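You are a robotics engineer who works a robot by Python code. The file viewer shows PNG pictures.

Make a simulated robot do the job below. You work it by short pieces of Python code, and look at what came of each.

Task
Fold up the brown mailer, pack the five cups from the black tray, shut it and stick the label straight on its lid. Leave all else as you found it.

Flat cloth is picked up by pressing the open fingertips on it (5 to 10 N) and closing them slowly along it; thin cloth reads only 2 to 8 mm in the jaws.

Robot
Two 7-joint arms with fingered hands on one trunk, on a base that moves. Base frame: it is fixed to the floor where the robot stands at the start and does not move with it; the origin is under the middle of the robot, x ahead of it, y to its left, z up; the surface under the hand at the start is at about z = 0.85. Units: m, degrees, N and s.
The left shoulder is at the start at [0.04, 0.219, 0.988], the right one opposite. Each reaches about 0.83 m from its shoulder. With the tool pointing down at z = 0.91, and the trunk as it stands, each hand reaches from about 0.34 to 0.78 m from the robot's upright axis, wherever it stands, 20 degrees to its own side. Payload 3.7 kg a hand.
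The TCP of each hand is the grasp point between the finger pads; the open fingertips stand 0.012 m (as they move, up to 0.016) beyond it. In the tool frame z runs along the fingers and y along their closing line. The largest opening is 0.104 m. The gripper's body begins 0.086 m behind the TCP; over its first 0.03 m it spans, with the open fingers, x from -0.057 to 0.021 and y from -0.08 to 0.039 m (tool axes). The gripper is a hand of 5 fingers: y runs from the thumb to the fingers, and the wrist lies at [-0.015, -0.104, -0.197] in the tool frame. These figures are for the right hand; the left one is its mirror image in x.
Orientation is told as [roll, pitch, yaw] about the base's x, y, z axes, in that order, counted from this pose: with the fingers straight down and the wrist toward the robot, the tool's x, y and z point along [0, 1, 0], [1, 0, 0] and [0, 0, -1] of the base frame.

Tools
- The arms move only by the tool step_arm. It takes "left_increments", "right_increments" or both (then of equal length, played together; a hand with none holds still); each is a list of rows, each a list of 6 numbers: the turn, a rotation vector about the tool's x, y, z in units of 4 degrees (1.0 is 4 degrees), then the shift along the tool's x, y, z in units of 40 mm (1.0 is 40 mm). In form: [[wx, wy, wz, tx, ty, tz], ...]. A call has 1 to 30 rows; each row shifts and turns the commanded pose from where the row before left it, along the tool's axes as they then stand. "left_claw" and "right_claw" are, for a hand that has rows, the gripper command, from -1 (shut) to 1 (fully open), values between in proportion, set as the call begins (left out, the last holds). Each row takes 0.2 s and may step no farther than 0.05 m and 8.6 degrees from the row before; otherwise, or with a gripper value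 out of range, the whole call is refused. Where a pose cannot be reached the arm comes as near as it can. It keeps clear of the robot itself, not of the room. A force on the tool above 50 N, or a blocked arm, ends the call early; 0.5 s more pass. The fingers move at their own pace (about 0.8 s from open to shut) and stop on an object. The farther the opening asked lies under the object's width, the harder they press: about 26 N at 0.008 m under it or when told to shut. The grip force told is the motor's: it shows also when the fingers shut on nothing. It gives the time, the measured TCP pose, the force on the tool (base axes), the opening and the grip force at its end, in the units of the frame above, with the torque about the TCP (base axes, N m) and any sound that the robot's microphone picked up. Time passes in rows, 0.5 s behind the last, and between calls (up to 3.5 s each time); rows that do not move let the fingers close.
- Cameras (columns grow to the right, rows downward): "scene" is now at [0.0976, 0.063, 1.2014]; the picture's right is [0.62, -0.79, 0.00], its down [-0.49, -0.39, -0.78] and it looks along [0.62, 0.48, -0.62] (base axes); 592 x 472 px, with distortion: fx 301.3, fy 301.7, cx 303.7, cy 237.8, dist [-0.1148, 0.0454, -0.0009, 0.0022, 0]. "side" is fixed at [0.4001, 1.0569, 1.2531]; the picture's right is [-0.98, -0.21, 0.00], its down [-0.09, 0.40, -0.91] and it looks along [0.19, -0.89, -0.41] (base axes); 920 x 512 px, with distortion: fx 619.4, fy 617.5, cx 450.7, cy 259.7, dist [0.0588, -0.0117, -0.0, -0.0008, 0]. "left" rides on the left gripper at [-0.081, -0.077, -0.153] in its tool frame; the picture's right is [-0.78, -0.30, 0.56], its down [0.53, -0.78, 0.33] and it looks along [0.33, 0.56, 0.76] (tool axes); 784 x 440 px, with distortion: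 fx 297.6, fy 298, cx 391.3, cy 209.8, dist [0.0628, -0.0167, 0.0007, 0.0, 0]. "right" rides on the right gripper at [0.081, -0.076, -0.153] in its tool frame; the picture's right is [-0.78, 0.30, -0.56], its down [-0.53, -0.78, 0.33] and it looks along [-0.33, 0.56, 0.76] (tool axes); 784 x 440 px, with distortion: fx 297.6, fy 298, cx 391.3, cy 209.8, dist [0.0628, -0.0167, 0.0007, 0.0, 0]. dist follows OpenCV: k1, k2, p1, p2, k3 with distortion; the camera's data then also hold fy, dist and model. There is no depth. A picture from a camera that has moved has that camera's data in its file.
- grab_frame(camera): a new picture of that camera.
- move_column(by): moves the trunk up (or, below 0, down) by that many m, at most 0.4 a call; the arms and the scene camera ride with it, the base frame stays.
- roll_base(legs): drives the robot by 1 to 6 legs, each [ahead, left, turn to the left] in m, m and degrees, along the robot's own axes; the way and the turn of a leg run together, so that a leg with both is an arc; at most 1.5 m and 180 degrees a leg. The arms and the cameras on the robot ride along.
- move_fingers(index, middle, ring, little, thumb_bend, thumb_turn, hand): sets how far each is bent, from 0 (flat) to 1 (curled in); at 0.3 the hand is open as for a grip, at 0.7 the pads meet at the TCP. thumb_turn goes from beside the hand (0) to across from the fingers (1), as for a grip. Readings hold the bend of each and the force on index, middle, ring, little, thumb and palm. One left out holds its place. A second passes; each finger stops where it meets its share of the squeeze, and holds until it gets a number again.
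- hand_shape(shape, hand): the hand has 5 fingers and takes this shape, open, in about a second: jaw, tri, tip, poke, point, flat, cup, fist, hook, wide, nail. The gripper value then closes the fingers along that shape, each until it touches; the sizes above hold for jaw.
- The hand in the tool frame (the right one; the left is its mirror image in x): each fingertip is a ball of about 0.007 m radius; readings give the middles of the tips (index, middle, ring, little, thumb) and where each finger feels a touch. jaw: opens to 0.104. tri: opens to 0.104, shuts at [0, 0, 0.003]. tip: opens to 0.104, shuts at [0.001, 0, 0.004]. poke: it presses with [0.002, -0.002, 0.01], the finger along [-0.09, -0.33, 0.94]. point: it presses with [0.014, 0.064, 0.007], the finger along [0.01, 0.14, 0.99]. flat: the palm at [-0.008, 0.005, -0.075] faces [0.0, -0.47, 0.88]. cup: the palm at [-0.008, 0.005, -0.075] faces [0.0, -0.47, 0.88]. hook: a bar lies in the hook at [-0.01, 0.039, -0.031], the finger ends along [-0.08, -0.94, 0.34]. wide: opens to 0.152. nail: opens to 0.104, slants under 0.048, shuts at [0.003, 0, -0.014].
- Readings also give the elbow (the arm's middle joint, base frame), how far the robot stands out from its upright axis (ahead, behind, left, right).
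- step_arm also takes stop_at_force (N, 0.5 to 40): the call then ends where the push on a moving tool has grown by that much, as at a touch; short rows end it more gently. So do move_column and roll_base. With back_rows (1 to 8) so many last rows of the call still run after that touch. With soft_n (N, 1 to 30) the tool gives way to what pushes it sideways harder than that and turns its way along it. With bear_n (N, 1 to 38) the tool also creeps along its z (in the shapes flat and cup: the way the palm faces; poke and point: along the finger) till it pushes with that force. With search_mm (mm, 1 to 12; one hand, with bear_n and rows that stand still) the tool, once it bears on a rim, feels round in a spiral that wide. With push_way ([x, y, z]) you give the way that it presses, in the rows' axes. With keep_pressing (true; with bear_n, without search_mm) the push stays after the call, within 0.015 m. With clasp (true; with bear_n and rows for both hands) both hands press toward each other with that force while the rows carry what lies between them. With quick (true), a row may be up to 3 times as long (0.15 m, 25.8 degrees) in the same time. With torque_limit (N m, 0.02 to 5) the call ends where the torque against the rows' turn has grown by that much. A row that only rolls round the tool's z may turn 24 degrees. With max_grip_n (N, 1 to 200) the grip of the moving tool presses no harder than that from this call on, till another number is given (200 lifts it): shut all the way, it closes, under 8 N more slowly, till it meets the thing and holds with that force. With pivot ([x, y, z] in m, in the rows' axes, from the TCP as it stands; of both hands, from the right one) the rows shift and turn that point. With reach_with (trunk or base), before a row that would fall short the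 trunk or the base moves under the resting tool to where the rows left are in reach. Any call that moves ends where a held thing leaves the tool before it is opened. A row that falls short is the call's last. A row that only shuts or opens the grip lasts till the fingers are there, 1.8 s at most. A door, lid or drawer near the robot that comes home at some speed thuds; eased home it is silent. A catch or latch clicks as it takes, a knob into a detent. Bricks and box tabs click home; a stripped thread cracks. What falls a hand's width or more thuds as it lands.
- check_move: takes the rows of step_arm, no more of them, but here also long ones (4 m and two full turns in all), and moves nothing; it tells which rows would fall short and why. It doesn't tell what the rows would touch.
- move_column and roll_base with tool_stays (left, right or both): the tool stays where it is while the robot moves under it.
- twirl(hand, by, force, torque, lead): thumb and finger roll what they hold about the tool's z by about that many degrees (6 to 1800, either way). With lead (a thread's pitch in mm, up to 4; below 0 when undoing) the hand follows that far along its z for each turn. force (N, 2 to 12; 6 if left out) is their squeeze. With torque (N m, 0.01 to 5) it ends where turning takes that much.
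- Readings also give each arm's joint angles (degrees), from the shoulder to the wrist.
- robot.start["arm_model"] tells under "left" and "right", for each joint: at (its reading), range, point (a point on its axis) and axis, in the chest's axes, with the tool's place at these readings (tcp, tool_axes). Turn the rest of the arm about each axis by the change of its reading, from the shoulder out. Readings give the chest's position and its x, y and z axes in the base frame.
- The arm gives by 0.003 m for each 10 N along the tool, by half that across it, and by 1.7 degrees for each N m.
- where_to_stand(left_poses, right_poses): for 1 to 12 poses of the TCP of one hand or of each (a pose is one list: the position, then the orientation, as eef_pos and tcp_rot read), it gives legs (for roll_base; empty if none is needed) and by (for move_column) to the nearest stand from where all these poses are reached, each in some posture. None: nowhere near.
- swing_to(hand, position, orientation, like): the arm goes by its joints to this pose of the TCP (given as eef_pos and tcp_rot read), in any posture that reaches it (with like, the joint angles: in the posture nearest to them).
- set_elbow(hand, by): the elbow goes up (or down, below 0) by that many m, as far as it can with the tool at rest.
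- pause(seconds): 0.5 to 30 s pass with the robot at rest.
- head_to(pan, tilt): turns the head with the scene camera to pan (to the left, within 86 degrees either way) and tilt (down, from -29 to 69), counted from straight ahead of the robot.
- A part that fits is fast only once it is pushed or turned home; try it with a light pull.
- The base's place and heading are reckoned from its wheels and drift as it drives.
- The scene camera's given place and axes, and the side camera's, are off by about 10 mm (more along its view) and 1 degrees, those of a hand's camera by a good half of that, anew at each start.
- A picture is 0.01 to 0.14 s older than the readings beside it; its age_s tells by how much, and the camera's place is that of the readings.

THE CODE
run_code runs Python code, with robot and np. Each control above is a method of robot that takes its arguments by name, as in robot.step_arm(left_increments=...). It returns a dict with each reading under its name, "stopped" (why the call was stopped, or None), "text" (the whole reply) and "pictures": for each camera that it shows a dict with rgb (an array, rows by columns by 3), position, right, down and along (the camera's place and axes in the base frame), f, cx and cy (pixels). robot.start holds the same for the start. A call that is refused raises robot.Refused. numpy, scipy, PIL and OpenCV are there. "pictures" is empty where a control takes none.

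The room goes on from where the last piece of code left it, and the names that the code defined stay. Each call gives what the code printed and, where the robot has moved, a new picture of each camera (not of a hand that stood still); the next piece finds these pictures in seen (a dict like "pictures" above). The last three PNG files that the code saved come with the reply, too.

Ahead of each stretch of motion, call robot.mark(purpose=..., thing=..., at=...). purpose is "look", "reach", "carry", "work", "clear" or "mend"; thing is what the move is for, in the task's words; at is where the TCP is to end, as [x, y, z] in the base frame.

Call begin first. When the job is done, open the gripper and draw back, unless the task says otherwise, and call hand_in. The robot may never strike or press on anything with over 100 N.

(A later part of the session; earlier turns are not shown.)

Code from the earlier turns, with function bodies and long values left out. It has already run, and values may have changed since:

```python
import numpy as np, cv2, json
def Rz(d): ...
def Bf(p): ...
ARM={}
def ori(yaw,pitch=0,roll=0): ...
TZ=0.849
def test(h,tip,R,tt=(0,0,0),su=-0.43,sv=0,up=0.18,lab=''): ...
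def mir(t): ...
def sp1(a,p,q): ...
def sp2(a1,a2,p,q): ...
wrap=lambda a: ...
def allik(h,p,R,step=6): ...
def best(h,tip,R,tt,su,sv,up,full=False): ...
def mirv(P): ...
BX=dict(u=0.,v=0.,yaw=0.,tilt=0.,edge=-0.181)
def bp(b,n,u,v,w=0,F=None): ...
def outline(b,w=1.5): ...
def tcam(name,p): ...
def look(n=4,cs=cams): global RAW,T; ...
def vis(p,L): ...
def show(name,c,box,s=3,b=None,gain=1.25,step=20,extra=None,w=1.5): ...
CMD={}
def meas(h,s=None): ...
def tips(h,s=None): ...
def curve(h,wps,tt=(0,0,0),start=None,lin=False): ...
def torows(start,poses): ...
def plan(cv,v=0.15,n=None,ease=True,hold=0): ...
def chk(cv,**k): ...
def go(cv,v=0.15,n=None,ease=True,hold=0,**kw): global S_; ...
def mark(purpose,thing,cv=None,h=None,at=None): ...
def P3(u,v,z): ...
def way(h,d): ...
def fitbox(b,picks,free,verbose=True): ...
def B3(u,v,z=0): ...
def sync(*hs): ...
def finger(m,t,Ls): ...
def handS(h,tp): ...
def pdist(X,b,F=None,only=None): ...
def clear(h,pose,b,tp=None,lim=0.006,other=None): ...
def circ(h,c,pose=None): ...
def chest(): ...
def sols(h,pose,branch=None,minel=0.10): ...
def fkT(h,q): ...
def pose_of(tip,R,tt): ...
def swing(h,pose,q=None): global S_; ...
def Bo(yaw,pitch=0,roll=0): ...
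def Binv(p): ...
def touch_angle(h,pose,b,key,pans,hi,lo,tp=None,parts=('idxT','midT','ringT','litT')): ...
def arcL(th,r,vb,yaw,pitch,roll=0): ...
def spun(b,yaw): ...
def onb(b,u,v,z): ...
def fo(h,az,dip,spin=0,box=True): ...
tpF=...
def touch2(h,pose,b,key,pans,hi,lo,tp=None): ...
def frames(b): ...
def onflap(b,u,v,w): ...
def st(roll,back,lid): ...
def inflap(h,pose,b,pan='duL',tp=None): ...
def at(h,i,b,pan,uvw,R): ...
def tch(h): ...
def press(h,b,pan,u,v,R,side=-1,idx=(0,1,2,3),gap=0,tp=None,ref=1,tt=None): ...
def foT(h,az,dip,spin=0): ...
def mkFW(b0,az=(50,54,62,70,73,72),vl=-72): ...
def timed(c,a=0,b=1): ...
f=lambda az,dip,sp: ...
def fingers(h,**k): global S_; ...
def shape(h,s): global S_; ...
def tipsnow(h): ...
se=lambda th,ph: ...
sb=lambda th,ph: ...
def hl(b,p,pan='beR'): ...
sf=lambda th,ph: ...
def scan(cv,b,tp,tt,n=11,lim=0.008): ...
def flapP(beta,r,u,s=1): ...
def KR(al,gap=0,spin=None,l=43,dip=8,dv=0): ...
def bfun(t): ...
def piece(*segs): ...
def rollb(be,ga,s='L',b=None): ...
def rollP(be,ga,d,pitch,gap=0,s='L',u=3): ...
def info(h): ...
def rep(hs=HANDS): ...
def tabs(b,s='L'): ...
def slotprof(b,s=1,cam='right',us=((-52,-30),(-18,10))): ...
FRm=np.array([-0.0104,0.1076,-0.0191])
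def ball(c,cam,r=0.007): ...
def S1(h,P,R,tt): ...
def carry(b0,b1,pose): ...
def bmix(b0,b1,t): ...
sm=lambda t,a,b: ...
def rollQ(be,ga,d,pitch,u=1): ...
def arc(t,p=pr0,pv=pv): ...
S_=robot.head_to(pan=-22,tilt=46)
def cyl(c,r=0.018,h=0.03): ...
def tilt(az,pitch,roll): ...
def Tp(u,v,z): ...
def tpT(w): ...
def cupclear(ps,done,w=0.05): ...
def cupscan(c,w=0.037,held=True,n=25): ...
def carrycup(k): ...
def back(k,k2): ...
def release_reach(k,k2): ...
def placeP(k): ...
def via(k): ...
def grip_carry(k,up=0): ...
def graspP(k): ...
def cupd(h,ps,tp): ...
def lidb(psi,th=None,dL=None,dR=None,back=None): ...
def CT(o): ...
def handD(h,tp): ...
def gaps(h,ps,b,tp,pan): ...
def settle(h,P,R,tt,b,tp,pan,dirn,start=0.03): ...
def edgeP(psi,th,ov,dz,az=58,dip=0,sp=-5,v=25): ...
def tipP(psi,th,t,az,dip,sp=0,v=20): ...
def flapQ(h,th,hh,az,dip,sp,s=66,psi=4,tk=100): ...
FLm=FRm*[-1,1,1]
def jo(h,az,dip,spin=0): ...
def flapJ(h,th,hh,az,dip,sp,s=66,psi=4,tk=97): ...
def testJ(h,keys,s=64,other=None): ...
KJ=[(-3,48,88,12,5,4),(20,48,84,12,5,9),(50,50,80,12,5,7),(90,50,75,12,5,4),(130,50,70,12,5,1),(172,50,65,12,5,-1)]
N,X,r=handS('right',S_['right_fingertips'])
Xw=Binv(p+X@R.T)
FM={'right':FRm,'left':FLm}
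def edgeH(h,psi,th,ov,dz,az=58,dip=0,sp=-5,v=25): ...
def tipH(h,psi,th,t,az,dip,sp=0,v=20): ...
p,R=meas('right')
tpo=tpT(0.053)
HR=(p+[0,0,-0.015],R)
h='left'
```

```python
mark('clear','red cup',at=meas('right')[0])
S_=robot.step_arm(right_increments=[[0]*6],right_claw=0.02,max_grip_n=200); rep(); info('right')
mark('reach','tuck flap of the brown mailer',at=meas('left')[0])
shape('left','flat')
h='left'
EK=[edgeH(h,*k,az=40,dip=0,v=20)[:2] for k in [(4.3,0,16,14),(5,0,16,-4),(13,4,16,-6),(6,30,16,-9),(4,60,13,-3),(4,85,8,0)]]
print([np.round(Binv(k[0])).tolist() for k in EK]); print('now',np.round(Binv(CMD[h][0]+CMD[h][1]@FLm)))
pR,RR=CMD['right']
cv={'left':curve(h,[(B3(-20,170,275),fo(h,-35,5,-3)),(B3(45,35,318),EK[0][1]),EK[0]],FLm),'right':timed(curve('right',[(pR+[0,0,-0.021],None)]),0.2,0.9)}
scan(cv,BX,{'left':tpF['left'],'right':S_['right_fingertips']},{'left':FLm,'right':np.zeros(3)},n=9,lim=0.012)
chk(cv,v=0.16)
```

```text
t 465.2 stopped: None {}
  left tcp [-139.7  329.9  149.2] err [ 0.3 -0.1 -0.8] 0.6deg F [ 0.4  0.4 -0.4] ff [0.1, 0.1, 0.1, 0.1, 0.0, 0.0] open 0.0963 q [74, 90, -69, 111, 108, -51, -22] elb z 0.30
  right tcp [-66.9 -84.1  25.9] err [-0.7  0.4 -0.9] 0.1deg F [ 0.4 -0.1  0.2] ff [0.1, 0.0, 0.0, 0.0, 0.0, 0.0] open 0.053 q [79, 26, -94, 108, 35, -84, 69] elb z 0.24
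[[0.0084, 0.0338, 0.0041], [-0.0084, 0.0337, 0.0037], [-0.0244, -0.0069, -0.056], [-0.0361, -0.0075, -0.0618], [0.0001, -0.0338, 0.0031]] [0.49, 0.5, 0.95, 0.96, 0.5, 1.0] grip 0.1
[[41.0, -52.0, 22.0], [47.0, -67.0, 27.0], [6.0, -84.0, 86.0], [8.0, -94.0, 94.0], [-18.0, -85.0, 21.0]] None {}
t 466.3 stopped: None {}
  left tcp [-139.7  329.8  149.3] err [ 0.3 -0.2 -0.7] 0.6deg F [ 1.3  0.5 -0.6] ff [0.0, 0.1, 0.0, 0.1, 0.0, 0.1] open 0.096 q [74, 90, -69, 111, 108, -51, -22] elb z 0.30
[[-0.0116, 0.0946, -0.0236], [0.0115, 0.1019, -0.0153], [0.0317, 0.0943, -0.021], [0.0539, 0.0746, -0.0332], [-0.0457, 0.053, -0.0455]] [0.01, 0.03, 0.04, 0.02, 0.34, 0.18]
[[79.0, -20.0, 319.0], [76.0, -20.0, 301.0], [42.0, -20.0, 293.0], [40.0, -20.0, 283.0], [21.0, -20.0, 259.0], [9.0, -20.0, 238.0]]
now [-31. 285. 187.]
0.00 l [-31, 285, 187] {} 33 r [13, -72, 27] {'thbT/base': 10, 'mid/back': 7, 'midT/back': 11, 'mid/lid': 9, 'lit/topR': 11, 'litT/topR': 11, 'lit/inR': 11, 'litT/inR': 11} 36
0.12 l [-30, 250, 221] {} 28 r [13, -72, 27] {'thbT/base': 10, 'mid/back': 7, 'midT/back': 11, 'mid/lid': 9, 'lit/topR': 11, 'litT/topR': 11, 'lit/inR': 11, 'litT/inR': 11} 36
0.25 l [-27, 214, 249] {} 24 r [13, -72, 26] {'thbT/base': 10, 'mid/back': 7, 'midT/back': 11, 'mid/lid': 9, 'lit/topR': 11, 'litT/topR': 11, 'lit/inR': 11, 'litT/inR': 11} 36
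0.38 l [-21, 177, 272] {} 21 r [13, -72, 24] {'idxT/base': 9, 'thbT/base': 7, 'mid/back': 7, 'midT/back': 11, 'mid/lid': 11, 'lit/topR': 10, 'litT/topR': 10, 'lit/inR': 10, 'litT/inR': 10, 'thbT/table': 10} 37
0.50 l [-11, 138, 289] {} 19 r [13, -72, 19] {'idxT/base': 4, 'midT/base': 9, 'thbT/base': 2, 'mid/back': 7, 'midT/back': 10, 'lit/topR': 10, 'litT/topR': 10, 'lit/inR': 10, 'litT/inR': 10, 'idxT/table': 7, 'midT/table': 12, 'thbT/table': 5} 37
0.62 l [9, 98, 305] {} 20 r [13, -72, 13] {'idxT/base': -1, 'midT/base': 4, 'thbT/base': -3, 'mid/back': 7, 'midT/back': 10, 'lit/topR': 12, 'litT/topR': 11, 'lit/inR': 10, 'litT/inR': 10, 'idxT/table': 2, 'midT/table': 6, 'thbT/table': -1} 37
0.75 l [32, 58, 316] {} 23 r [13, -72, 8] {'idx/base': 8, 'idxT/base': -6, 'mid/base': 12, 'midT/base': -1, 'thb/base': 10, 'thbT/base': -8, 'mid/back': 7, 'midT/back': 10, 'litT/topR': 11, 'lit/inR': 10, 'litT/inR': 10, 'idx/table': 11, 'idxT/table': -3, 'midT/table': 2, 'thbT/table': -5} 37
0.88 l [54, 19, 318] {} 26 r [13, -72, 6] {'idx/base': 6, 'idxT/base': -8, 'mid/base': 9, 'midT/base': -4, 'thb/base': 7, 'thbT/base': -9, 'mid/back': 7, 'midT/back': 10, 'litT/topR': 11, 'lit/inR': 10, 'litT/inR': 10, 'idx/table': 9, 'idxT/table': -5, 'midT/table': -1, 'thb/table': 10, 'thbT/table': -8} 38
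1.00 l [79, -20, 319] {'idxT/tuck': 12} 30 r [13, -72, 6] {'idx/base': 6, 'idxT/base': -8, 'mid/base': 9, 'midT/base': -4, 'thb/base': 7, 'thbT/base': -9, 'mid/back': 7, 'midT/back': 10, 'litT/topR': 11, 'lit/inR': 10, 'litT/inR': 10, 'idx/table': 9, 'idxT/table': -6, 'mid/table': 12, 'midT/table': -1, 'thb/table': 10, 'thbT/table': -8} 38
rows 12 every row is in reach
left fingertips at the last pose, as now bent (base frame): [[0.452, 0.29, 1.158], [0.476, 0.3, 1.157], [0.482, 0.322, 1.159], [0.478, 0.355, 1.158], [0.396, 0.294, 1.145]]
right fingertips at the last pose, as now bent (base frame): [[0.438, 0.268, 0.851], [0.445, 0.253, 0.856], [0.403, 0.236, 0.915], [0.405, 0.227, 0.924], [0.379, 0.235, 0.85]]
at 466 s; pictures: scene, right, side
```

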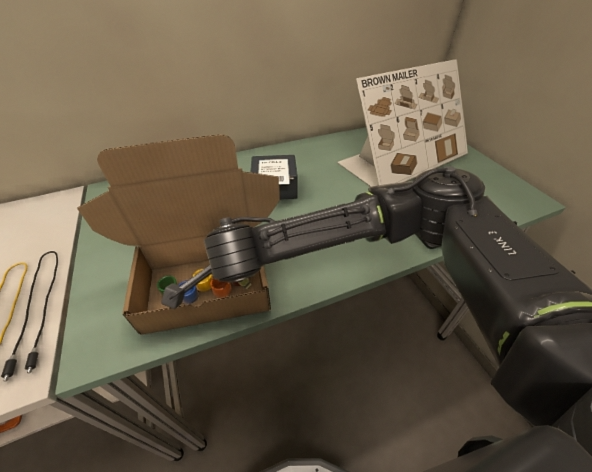

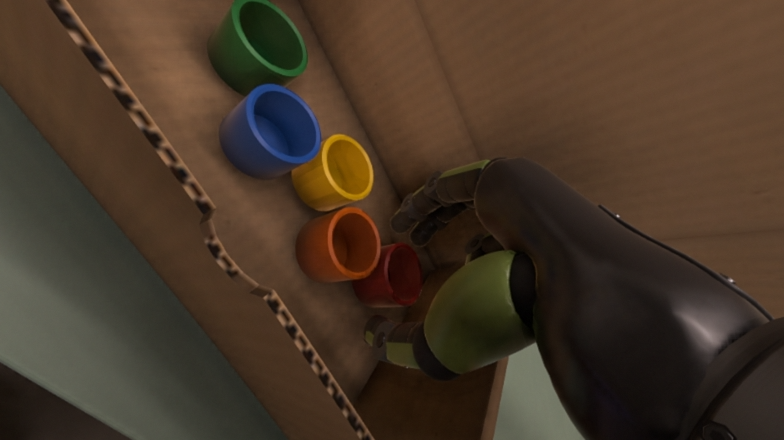

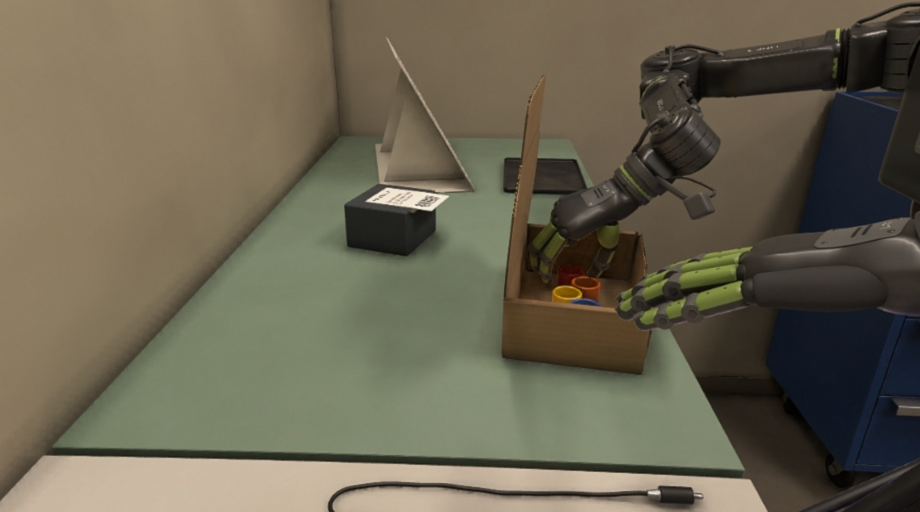

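```python
mark('reach','tuck flap of the brown mailer',cv,'left')
go(cv,v=0.16,hold=1); info('left'); info('right')
look(3); show('a.png','side',(400,0,800,400),2.5,b=BX,step=50); show('b.png','left',(0,0,784,440),1.5,b=BX,step=50)
```

```text
t 470.1 stopped: None {}
  left tcp [-41.6   7.5 233.7] err [-0.7  0.1 -0.9] 0.6deg F [ 0.   0.  -0.3] ff [0.0, 0.0, 0.1, 0.1, 0.0, 0.0] open 0.096 q [78, 47, -72, 113, 54, -30, 27] elb z 0.26
  right tcp [-65.9 -83.3  17.4] err [ 0.4  1.3 11.6] 1.0deg F [-1.3 -1.2 21.1] ff [0.0, 0.0, 0.1, 0.0, 22.0, 0.0] open 0.0539 q [79, 26, -95, 106, 35, -83, 69] elb z 0.24
[[-0.0116, 0.0955, -0.0251], [0.011, 0.1061, -0.02], [0.0322, 0.095, -0.02], [0.0545, 0.0757, -0.0367], [-0.0411, 0.057, -0.0463]] [0.0, 0.0, 0.01, 0.0, 0.7, 0.0] grip 0.1
[[55.0, -29.0, 312.0], [78.0, -19.0, 317.0], [86.0, 3.0, 312.0], [80.0, 37.0, 315.0], [4.0, -23.0, 302.0]] None {}
[[0.0084, 0.0338, 0.0041], [-0.0084, 0.0337, 0.0037], [-0.0244, -0.0069, -0.056], [-0.0361, -0.0075, -0.0618], [-0.0007, -0.0351, 0.0039]] [0.49, 0.5, 0.95, 0.96, 0.49, 1.0] grip 0.1
[[42.0, -51.0, 13.0], [48.0, -66.0, 18.0], [8.0, -83.0, 77.0], [10.0, -92.0, 86.0], [-18.0, -86.0, 12.0]] [None, None, None, None, [0.0033, -0.0382, 0.0119]] {}
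at 470 s; pictures: scene, right, left, side, a.png, b.png
```

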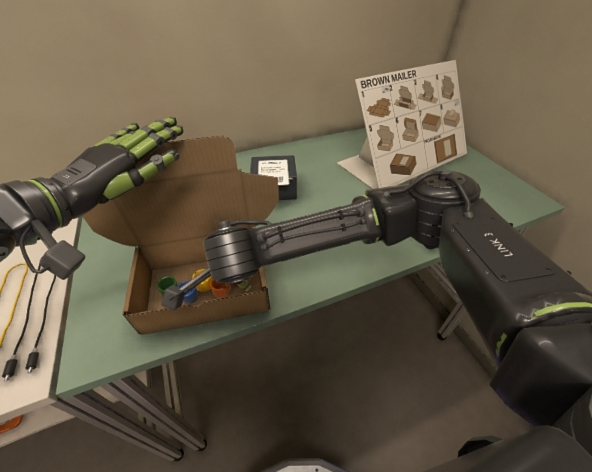

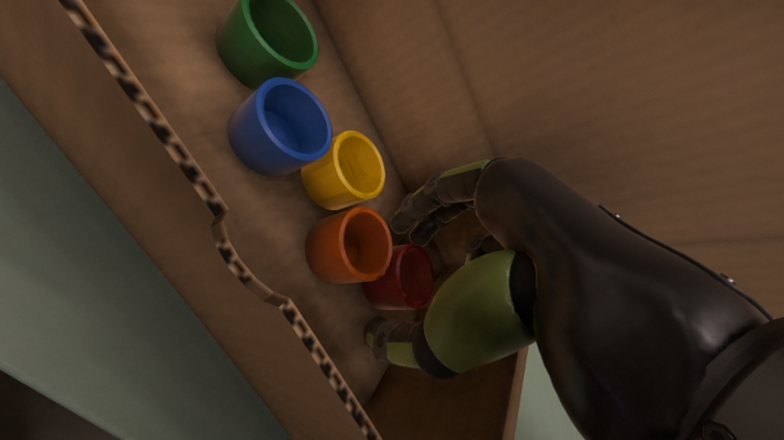

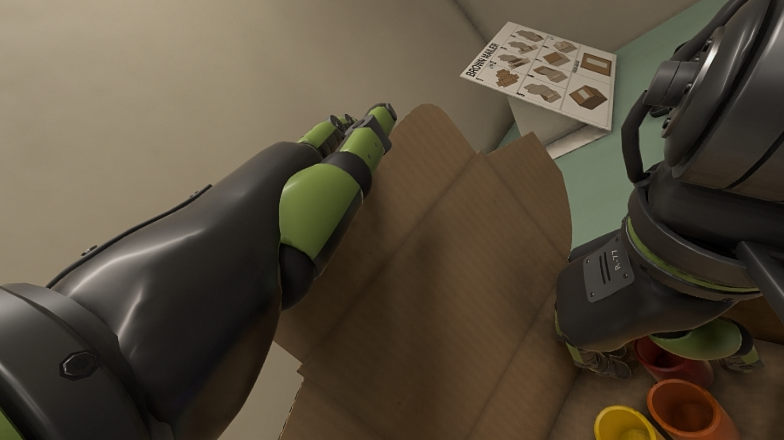

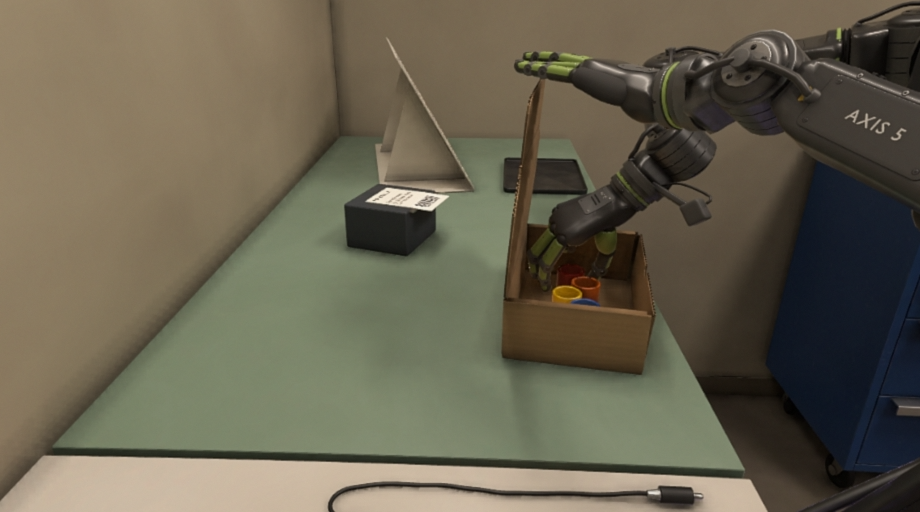

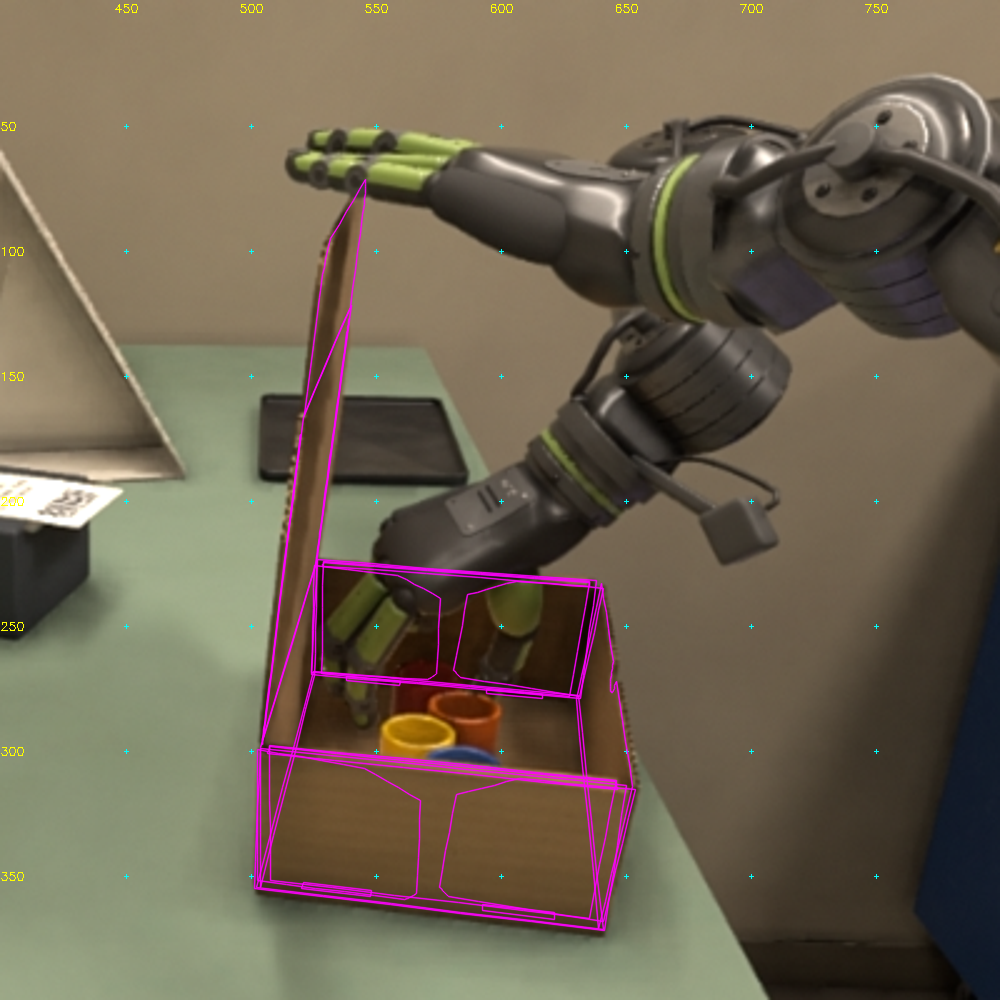

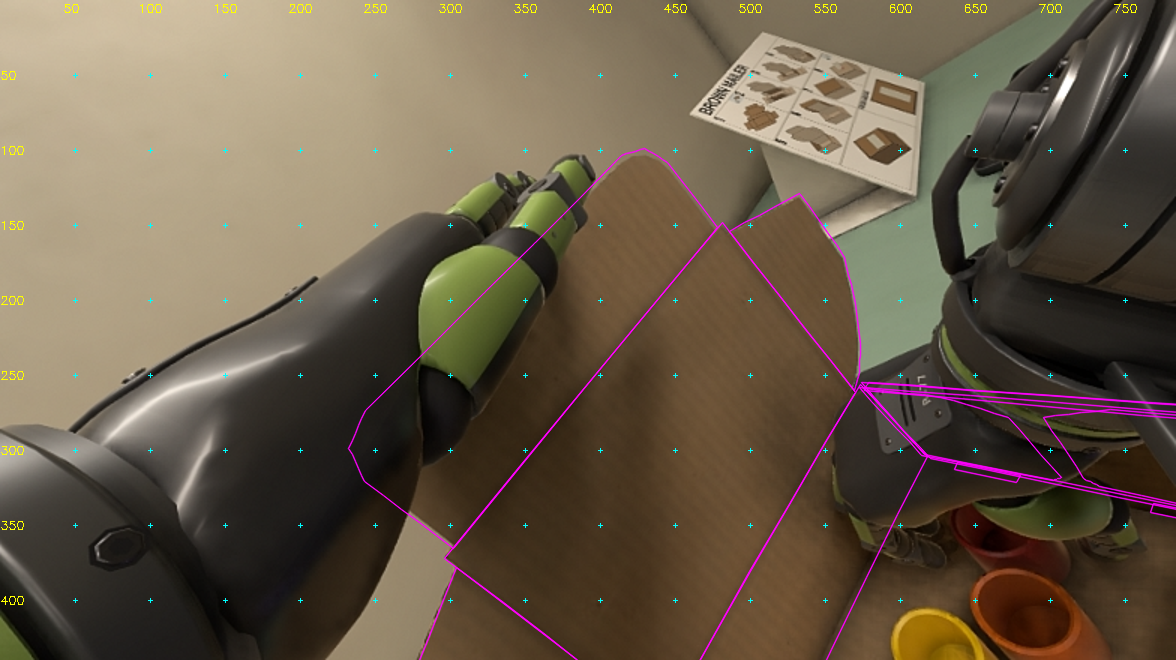

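```python
cv={'left':curve('left',EK[1:4],FLm)}
mark('work','tuck flap of the brown mailer',cv,'left')
go(cv,v=0.05,hold=1); info('left')
look(3); show('a.png','side',(400,0,800,400),2.5,b=lidb(6,30),step=50)
```

```text
t 472.2 stopped: None {}
  left tcp [-82.8  12.3 203.9] err [-3.1 -1.3  5.5] 1.1deg F [-1.6  0.9 10.1] ff [0.1, 2.2, 1.4, 6.6, 0.0, 0.0] open 0.096 q [68, 51, -68, 123, 41, -31, 34] elb z 0.23
  right tcp [-67.3 -84.1  18.5] err [-1.1  0.5 12.7] 0.7deg F [-2.7 -3.5 20.7] ff [0.0, 0.0, 0.0, 0.0, 20.8, 0.0] open 0.0531 q [79, 26, -95, 106, 35, -83, 69] elb z 0.24
[[-0.0116, 0.0955, -0.0251], [0.0098, 0.1068, -0.021], [0.0324, 0.0979, -0.0246], [0.0549, 0.0786, -0.0402], [-0.0411, 0.057, -0.0463]] [0.0, 0.0, 0.0, 0.0, 0.7, 0.0] grip 0.1
[[12.0, -31.0, 283.0], [34.0, -22.0, 290.0], [41.0, 1.0, 289.0], [37.0, 35.0, 291.0], [-40.0, -25.0, 271.0]] [None, [0.0115, 0.0925, -0.0278], [0.0322, 0.0769, -0.038], [0.0542, 0.0608, -0.0481], None] {}
at 472 s; pictures: scene, left, side, a.png
```

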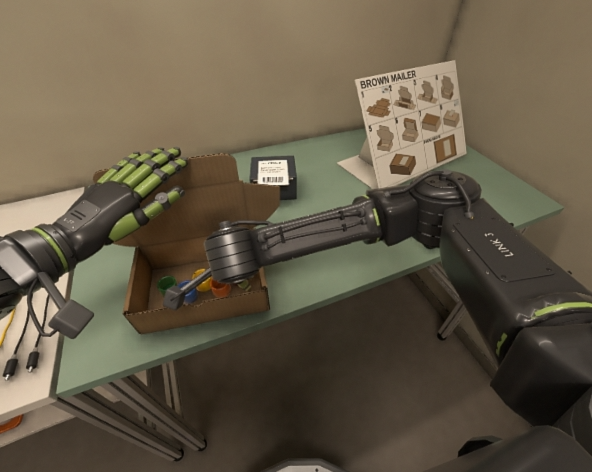

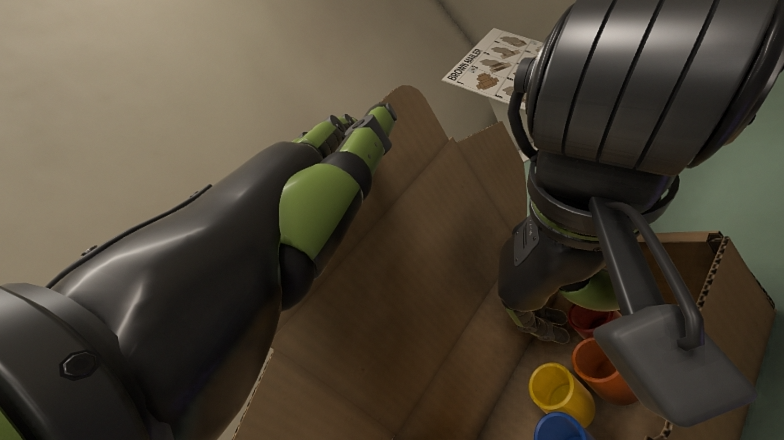

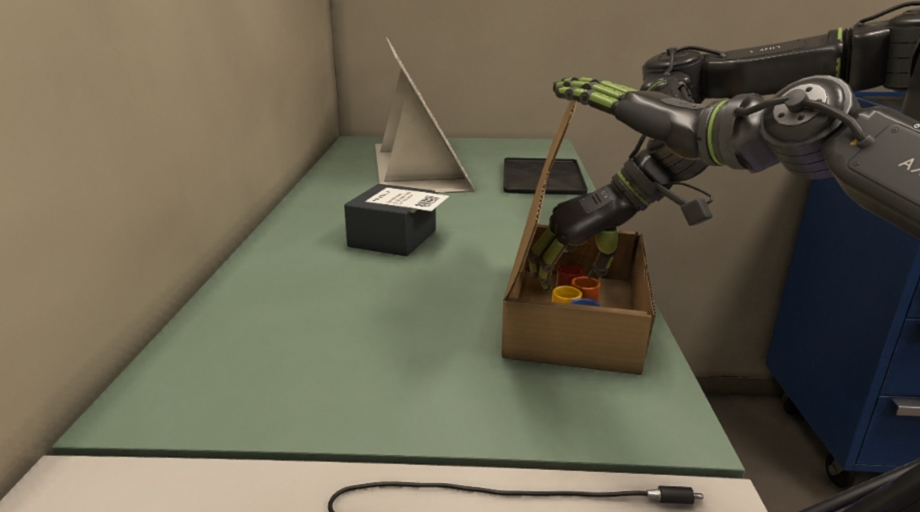

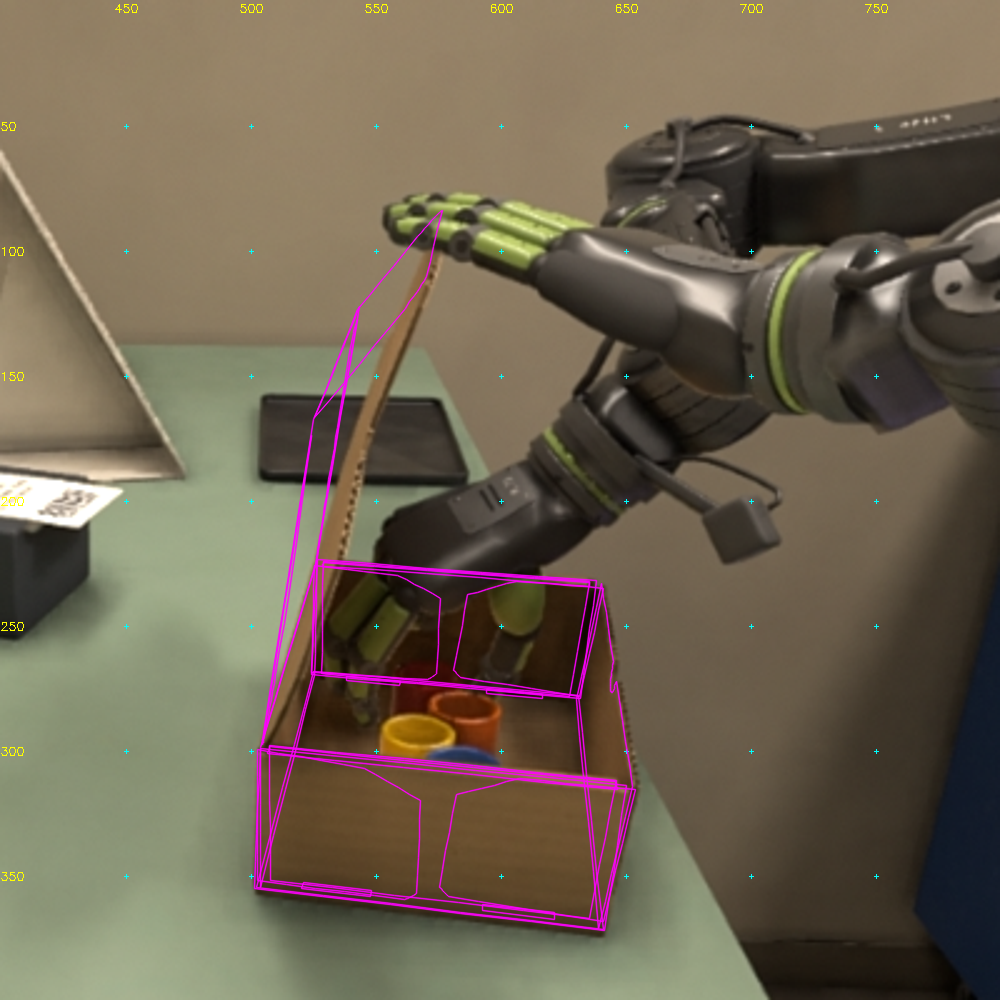

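```python
look(6)
b=lidb(14.5,3)
show('a.png','left',(360,60,580,260),5,b=b,step=20)
show('b.png','scene',(160,130,300,240),7,b=b,step=20)
show('c.png','side',(490,70,610,310),5,b=None,step=20)
```

```text
at 472 s; pictures: a.png, b.png, c.png
```

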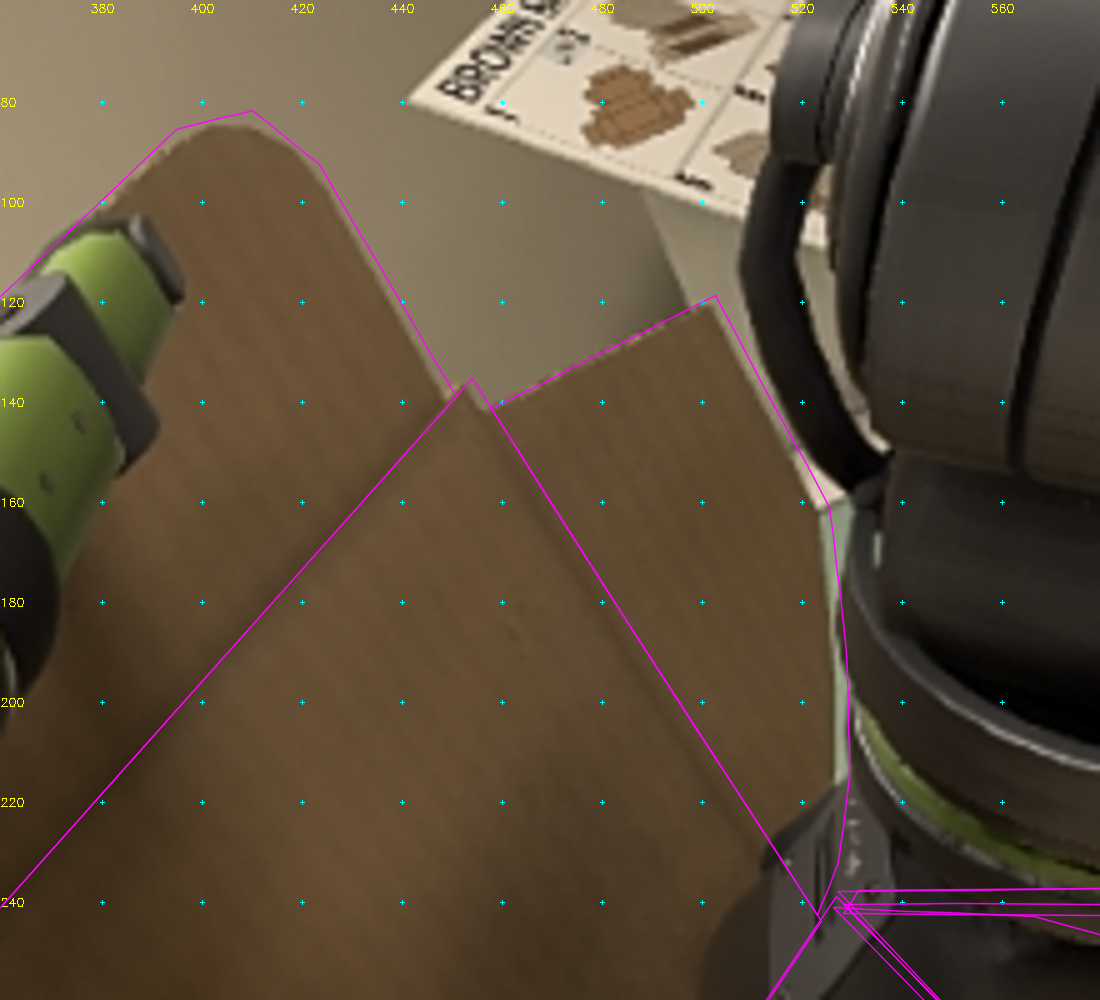

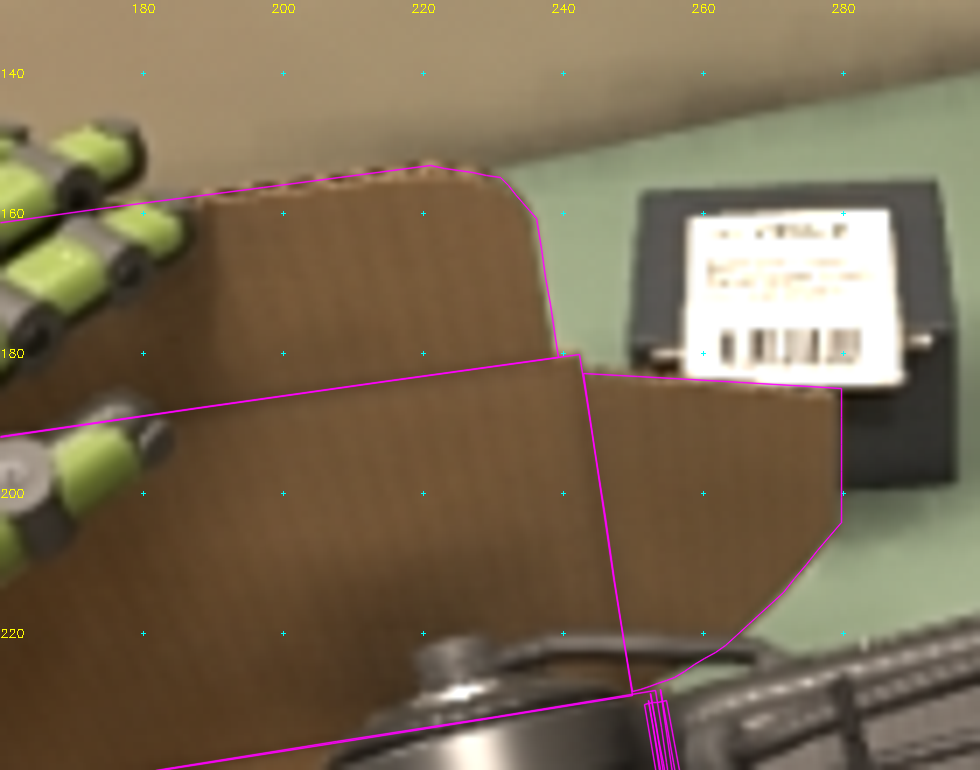

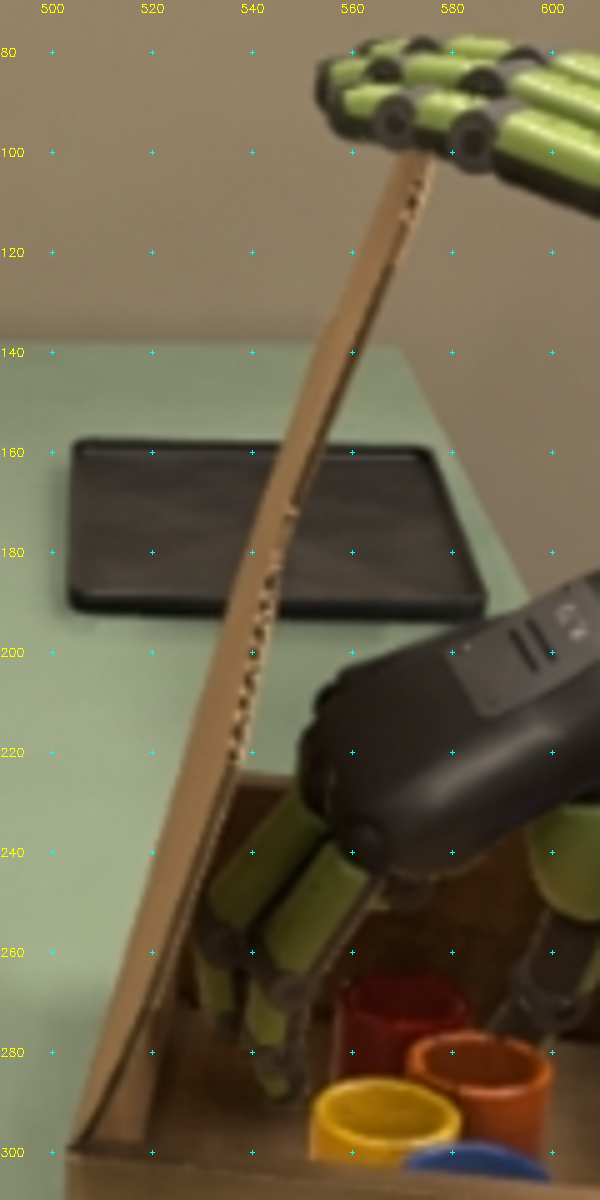

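```python
cv={'left':curve('left',[(B3(37,-20,270),None),EK[4]],FLm)}
mark('work','tuck flap of the brown mailer',cv,'left')
go(cv,v=0.04,hold=1); info('left')
look(3); show('a.png','side',(400,0,800,400),2.5,b=lidb(4,60),step=50)
```

```text
t 473.9 stopped: None {}
  left tcp [-102.9   14.4  175.2] err [-4.4 -2.1  0.8] 0.5deg F [-1.4 -1.   3.1] ff [0.0, 0.3, 0.1, 3.5, 0.0, 0.1] open 0.096 q [62, 53, -66, 126, 35, -31, 36] elb z 0.21
  right tcp [-66.3 -83.8  18.2] err [-0.   0.7 12.4] 0.7deg F [-1.2 -3.7 21.9] ff [0.0, 0.0, 0.0, 0.1, 22.3, 0.0] open 0.054 q [79, 26, -95, 106, 35, -83, 69] elb z 0.24
[[-0.0116, 0.0955, -0.0251], [0.0109, 0.1032, -0.0163], [0.0333, 0.0974, -0.024], [0.0535, 0.0723, -0.0317], [-0.0411, 0.057, -0.0463]] [0.0, 0.02, 0.0, 0.06, 0.7, 0.0] grip 0.1
[[-8.0, -32.0, 254.0], [16.0, -22.0, 255.0], [23.0, 1.0, 259.0], [18.0, 33.0, 251.0], [-59.0, -26.0, 243.0]] [None, None, None, [0.0519, 0.0565, -0.0433], None] {}
at 474 s; pictures: scene, left, side, a.png
```

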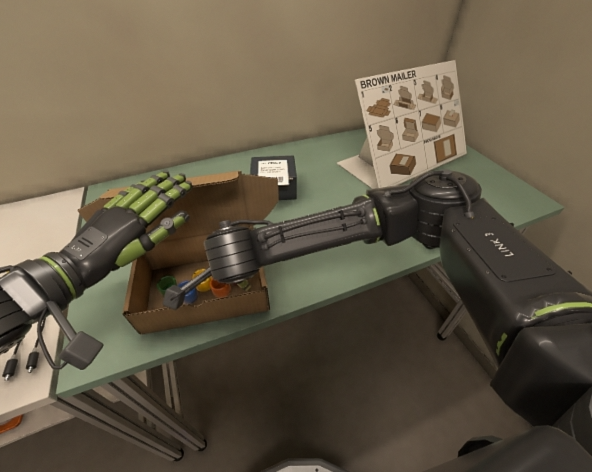

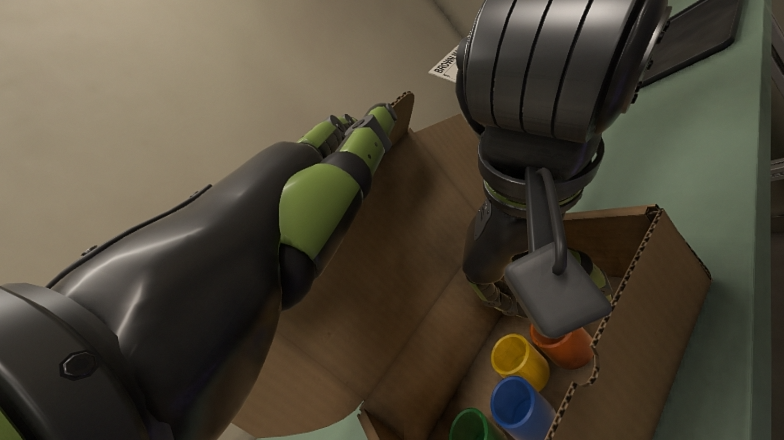

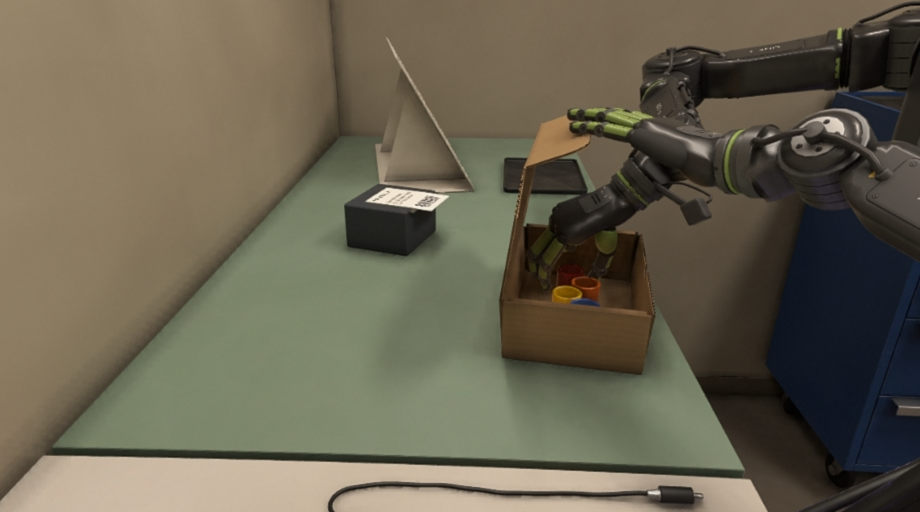

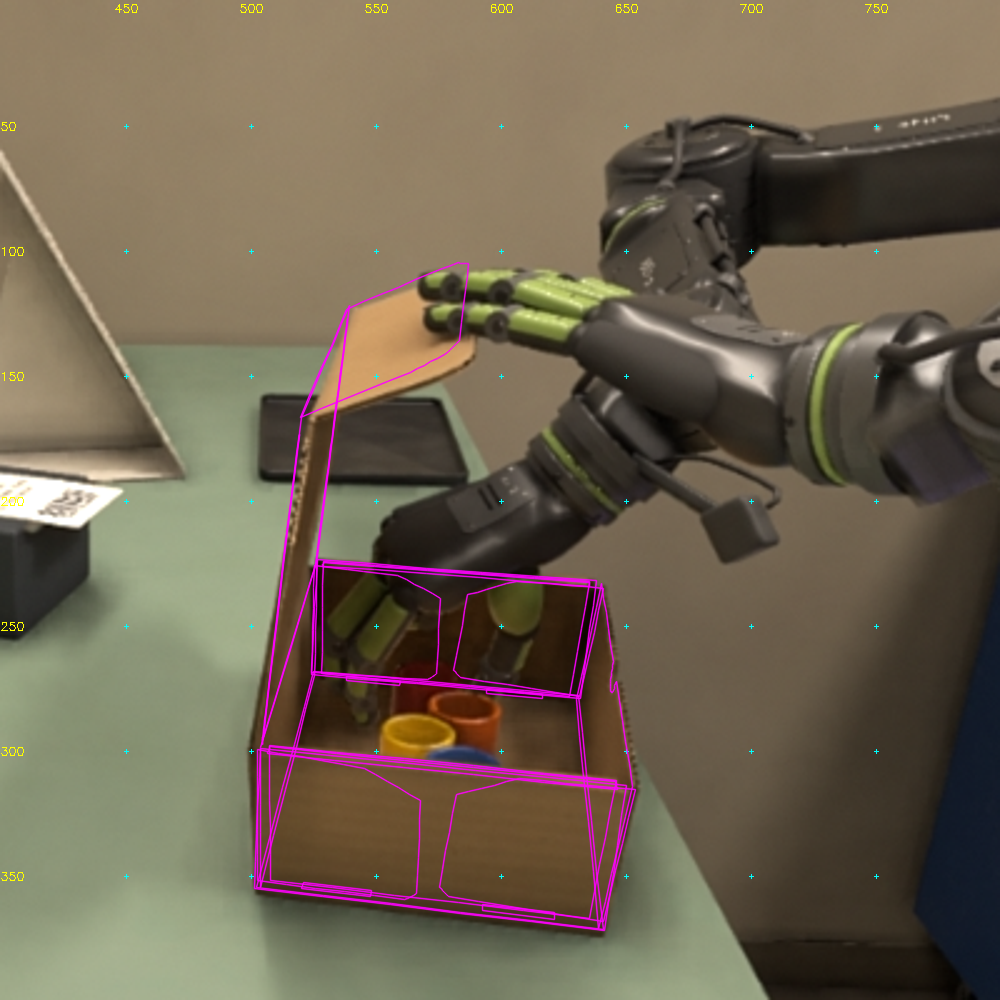

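```python
look(6)
b=lidb(6.5,64,back=85)
show('a.png','side',(480,90,680,380),4,b=b,step=20)
show('b.png','left',(360,60,740,440),3,b=b,step=20)
h='left'
def tipH(h,psi,th,t,az,dip,sp=0,v=20,back=None):
    sg=1 if h=='right' else -1
    b=lidb(psi,th,back=back); R=fo(h,sg*az,dip,sp); n=frames(b)['tuck'][0][:,2]
    return settle(h,bp(b,'tuck',302+t,sg*v,-9),R,FM[h],b,tpF[h],'tuck',n),R,b
print(np.round(Binv(CMD[h][0]+CMD[h][1]@FLm)))
TK=[(6,85,58,41,2,-4,18),(4,110,56,44,8,-2,10),(1,140,56,47,14,0,2),(-2,171,56,50,17,0,-5)]
for key in TK:
    P,R_,b=tipH(h,*key,back=85); ps=(P-R_@FM[h],R_)
    print(key,np.round(Binv(P)).astype(int).tolist(),{k:(float(v[0]),v[1][0]-302,v[1][1]) for k,v in gaps(h,ps,b,tpF[h],'tuck')[1].items() if v[0]<5},clear(h,ps,b,tpF[h],lim=0.02,other=('right',meas('right'),S_['right_fingertips'])), clear('right',meas('right'),b,lim=0.02))
```

```text
[ 21. -20. 259.]
(6, 85, 58, 41, 2, -4, 18) [10, -18, 235] {'lit': (0.1, 57, 40), 'ring': (0.8, 52, 7), 'mid': (2.7, 59, -16)} {'idxT/tuck': 6, 'mid/tuck': 10, 'midT/tuck': 3, 'ring/tuck': 7, 'ringT/tuck': 1, 'lit/tuck': 8, 'litT/tuck': 0, 'thbT/hand': 14} {'idx/base': 18, 'idxT/base': 4, 'midT/base': 8, 'thbT/base': 2, 'mid/back': 10, 'midT/back': 12, 'mid/lid': 17, 'lit/beR': 16, 'litT/beR': 16, 'lit/outR': 18, 'litT/outR': 18, 'lit/topR': 12, 'litT/topR': 12, 'lit/inR': 11, 'litT/inR': 11, 'thbT/inR': 19, 'idxT/table': 6, 'midT/table': 11, 'thbT/table': 5}
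(4, 110, 56, 44, 8, -2, 10) [17, -10, 214] {'ring': (0.0, 50, 14), 'lit': (2.4, 52, 48), 'mid': (4.9, 57, -8)} {'idxT/tuck': 14, 'mid/tuck': 18, 'midT/tuck': 5, 'ring/tuck': 12, 'ringT/tuck': 0, 'lit/tuck': 15, 'litT/tuck': 2} {'idx/base': 18, 'idxT/base': 4, 'midT/base': 8, 'thbT/base': 2, 'mid/back': 10, 'midT/back': 12, 'mid/lid': 17, 'lit/beR': 16, 'litT/beR': 16, 'lit/outR': 18, 'litT/outR': 18, 'lit/topR': 12, 'litT/topR': 12, 'lit/inR': 11, 'litT/inR': 11, 'thbT/inR': 19, 'idxT/table': 6, 'midT/table': 11, 'thbT/table': 5}
(1, 140, 56, 47, 14, 0, 2) [34, -2, 192] {'ring': (-0.0, 51, 22), 'lit': (3.3, 50, 56)} {'midT/tuck': 8, 'ring/tuck': 14, 'ringT/tuck': 0, 'lit/tuck': 17, 'litT/tuck': 3} {'idx/base': 18, 'idxT/base': 4, 'midT/base': 8, 'thbT/base': 2, 'mid/back': 10, 'midT/back': 12, 'mid/lid': 17, 'lit/beR': 16, 'litT/beR': 16, 'lit/outR': 18, 'litT/outR': 18, 'lit/topR': 12, 'litT/topR': 12, 'lit/inR': 11, 'litT/inR': 11, 'thbT/inR': 19, 'idxT/table': 6, 'midT/table': 11, 'thbT/table': 5}
(-2, 171, 56, 50, 17, 0, -5) [60, 5, 174] {'ring': (-0.0, 54, 29), 'lit': (0.6, 50, 62)} {'midT/lid': 19, 'ring/lid': 18, 'ringT/lid': 8, 'lit/lid': 16, 'litT/lid': 8, 'midT/tuck': 11, 'ring/tuck': 11, 'ringT/tuck': 0, 'lit/tuck': 10, 'litT/tuck': 1} {'idx/base': 18, 'idxT/base': 4, 'midT/base': 8, 'thbT/base': 2, 'mid/back': 10, 'midT/back': 12, 'mid/lid': 17, 'lit/beR': 16, 'litT/beR': 16, 'lit/outR': 18, 'litT/outR': 18, 'lit/topR': 12, 'litT/topR': 12, 'lit/inR': 11, 'litT/inR': 11, 'thbT/inR': 19, 'idxT/table': 6, 'midT/table': 11, 'thbT/table': 5}
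at 474 s; pictures: a.png, b.png
```

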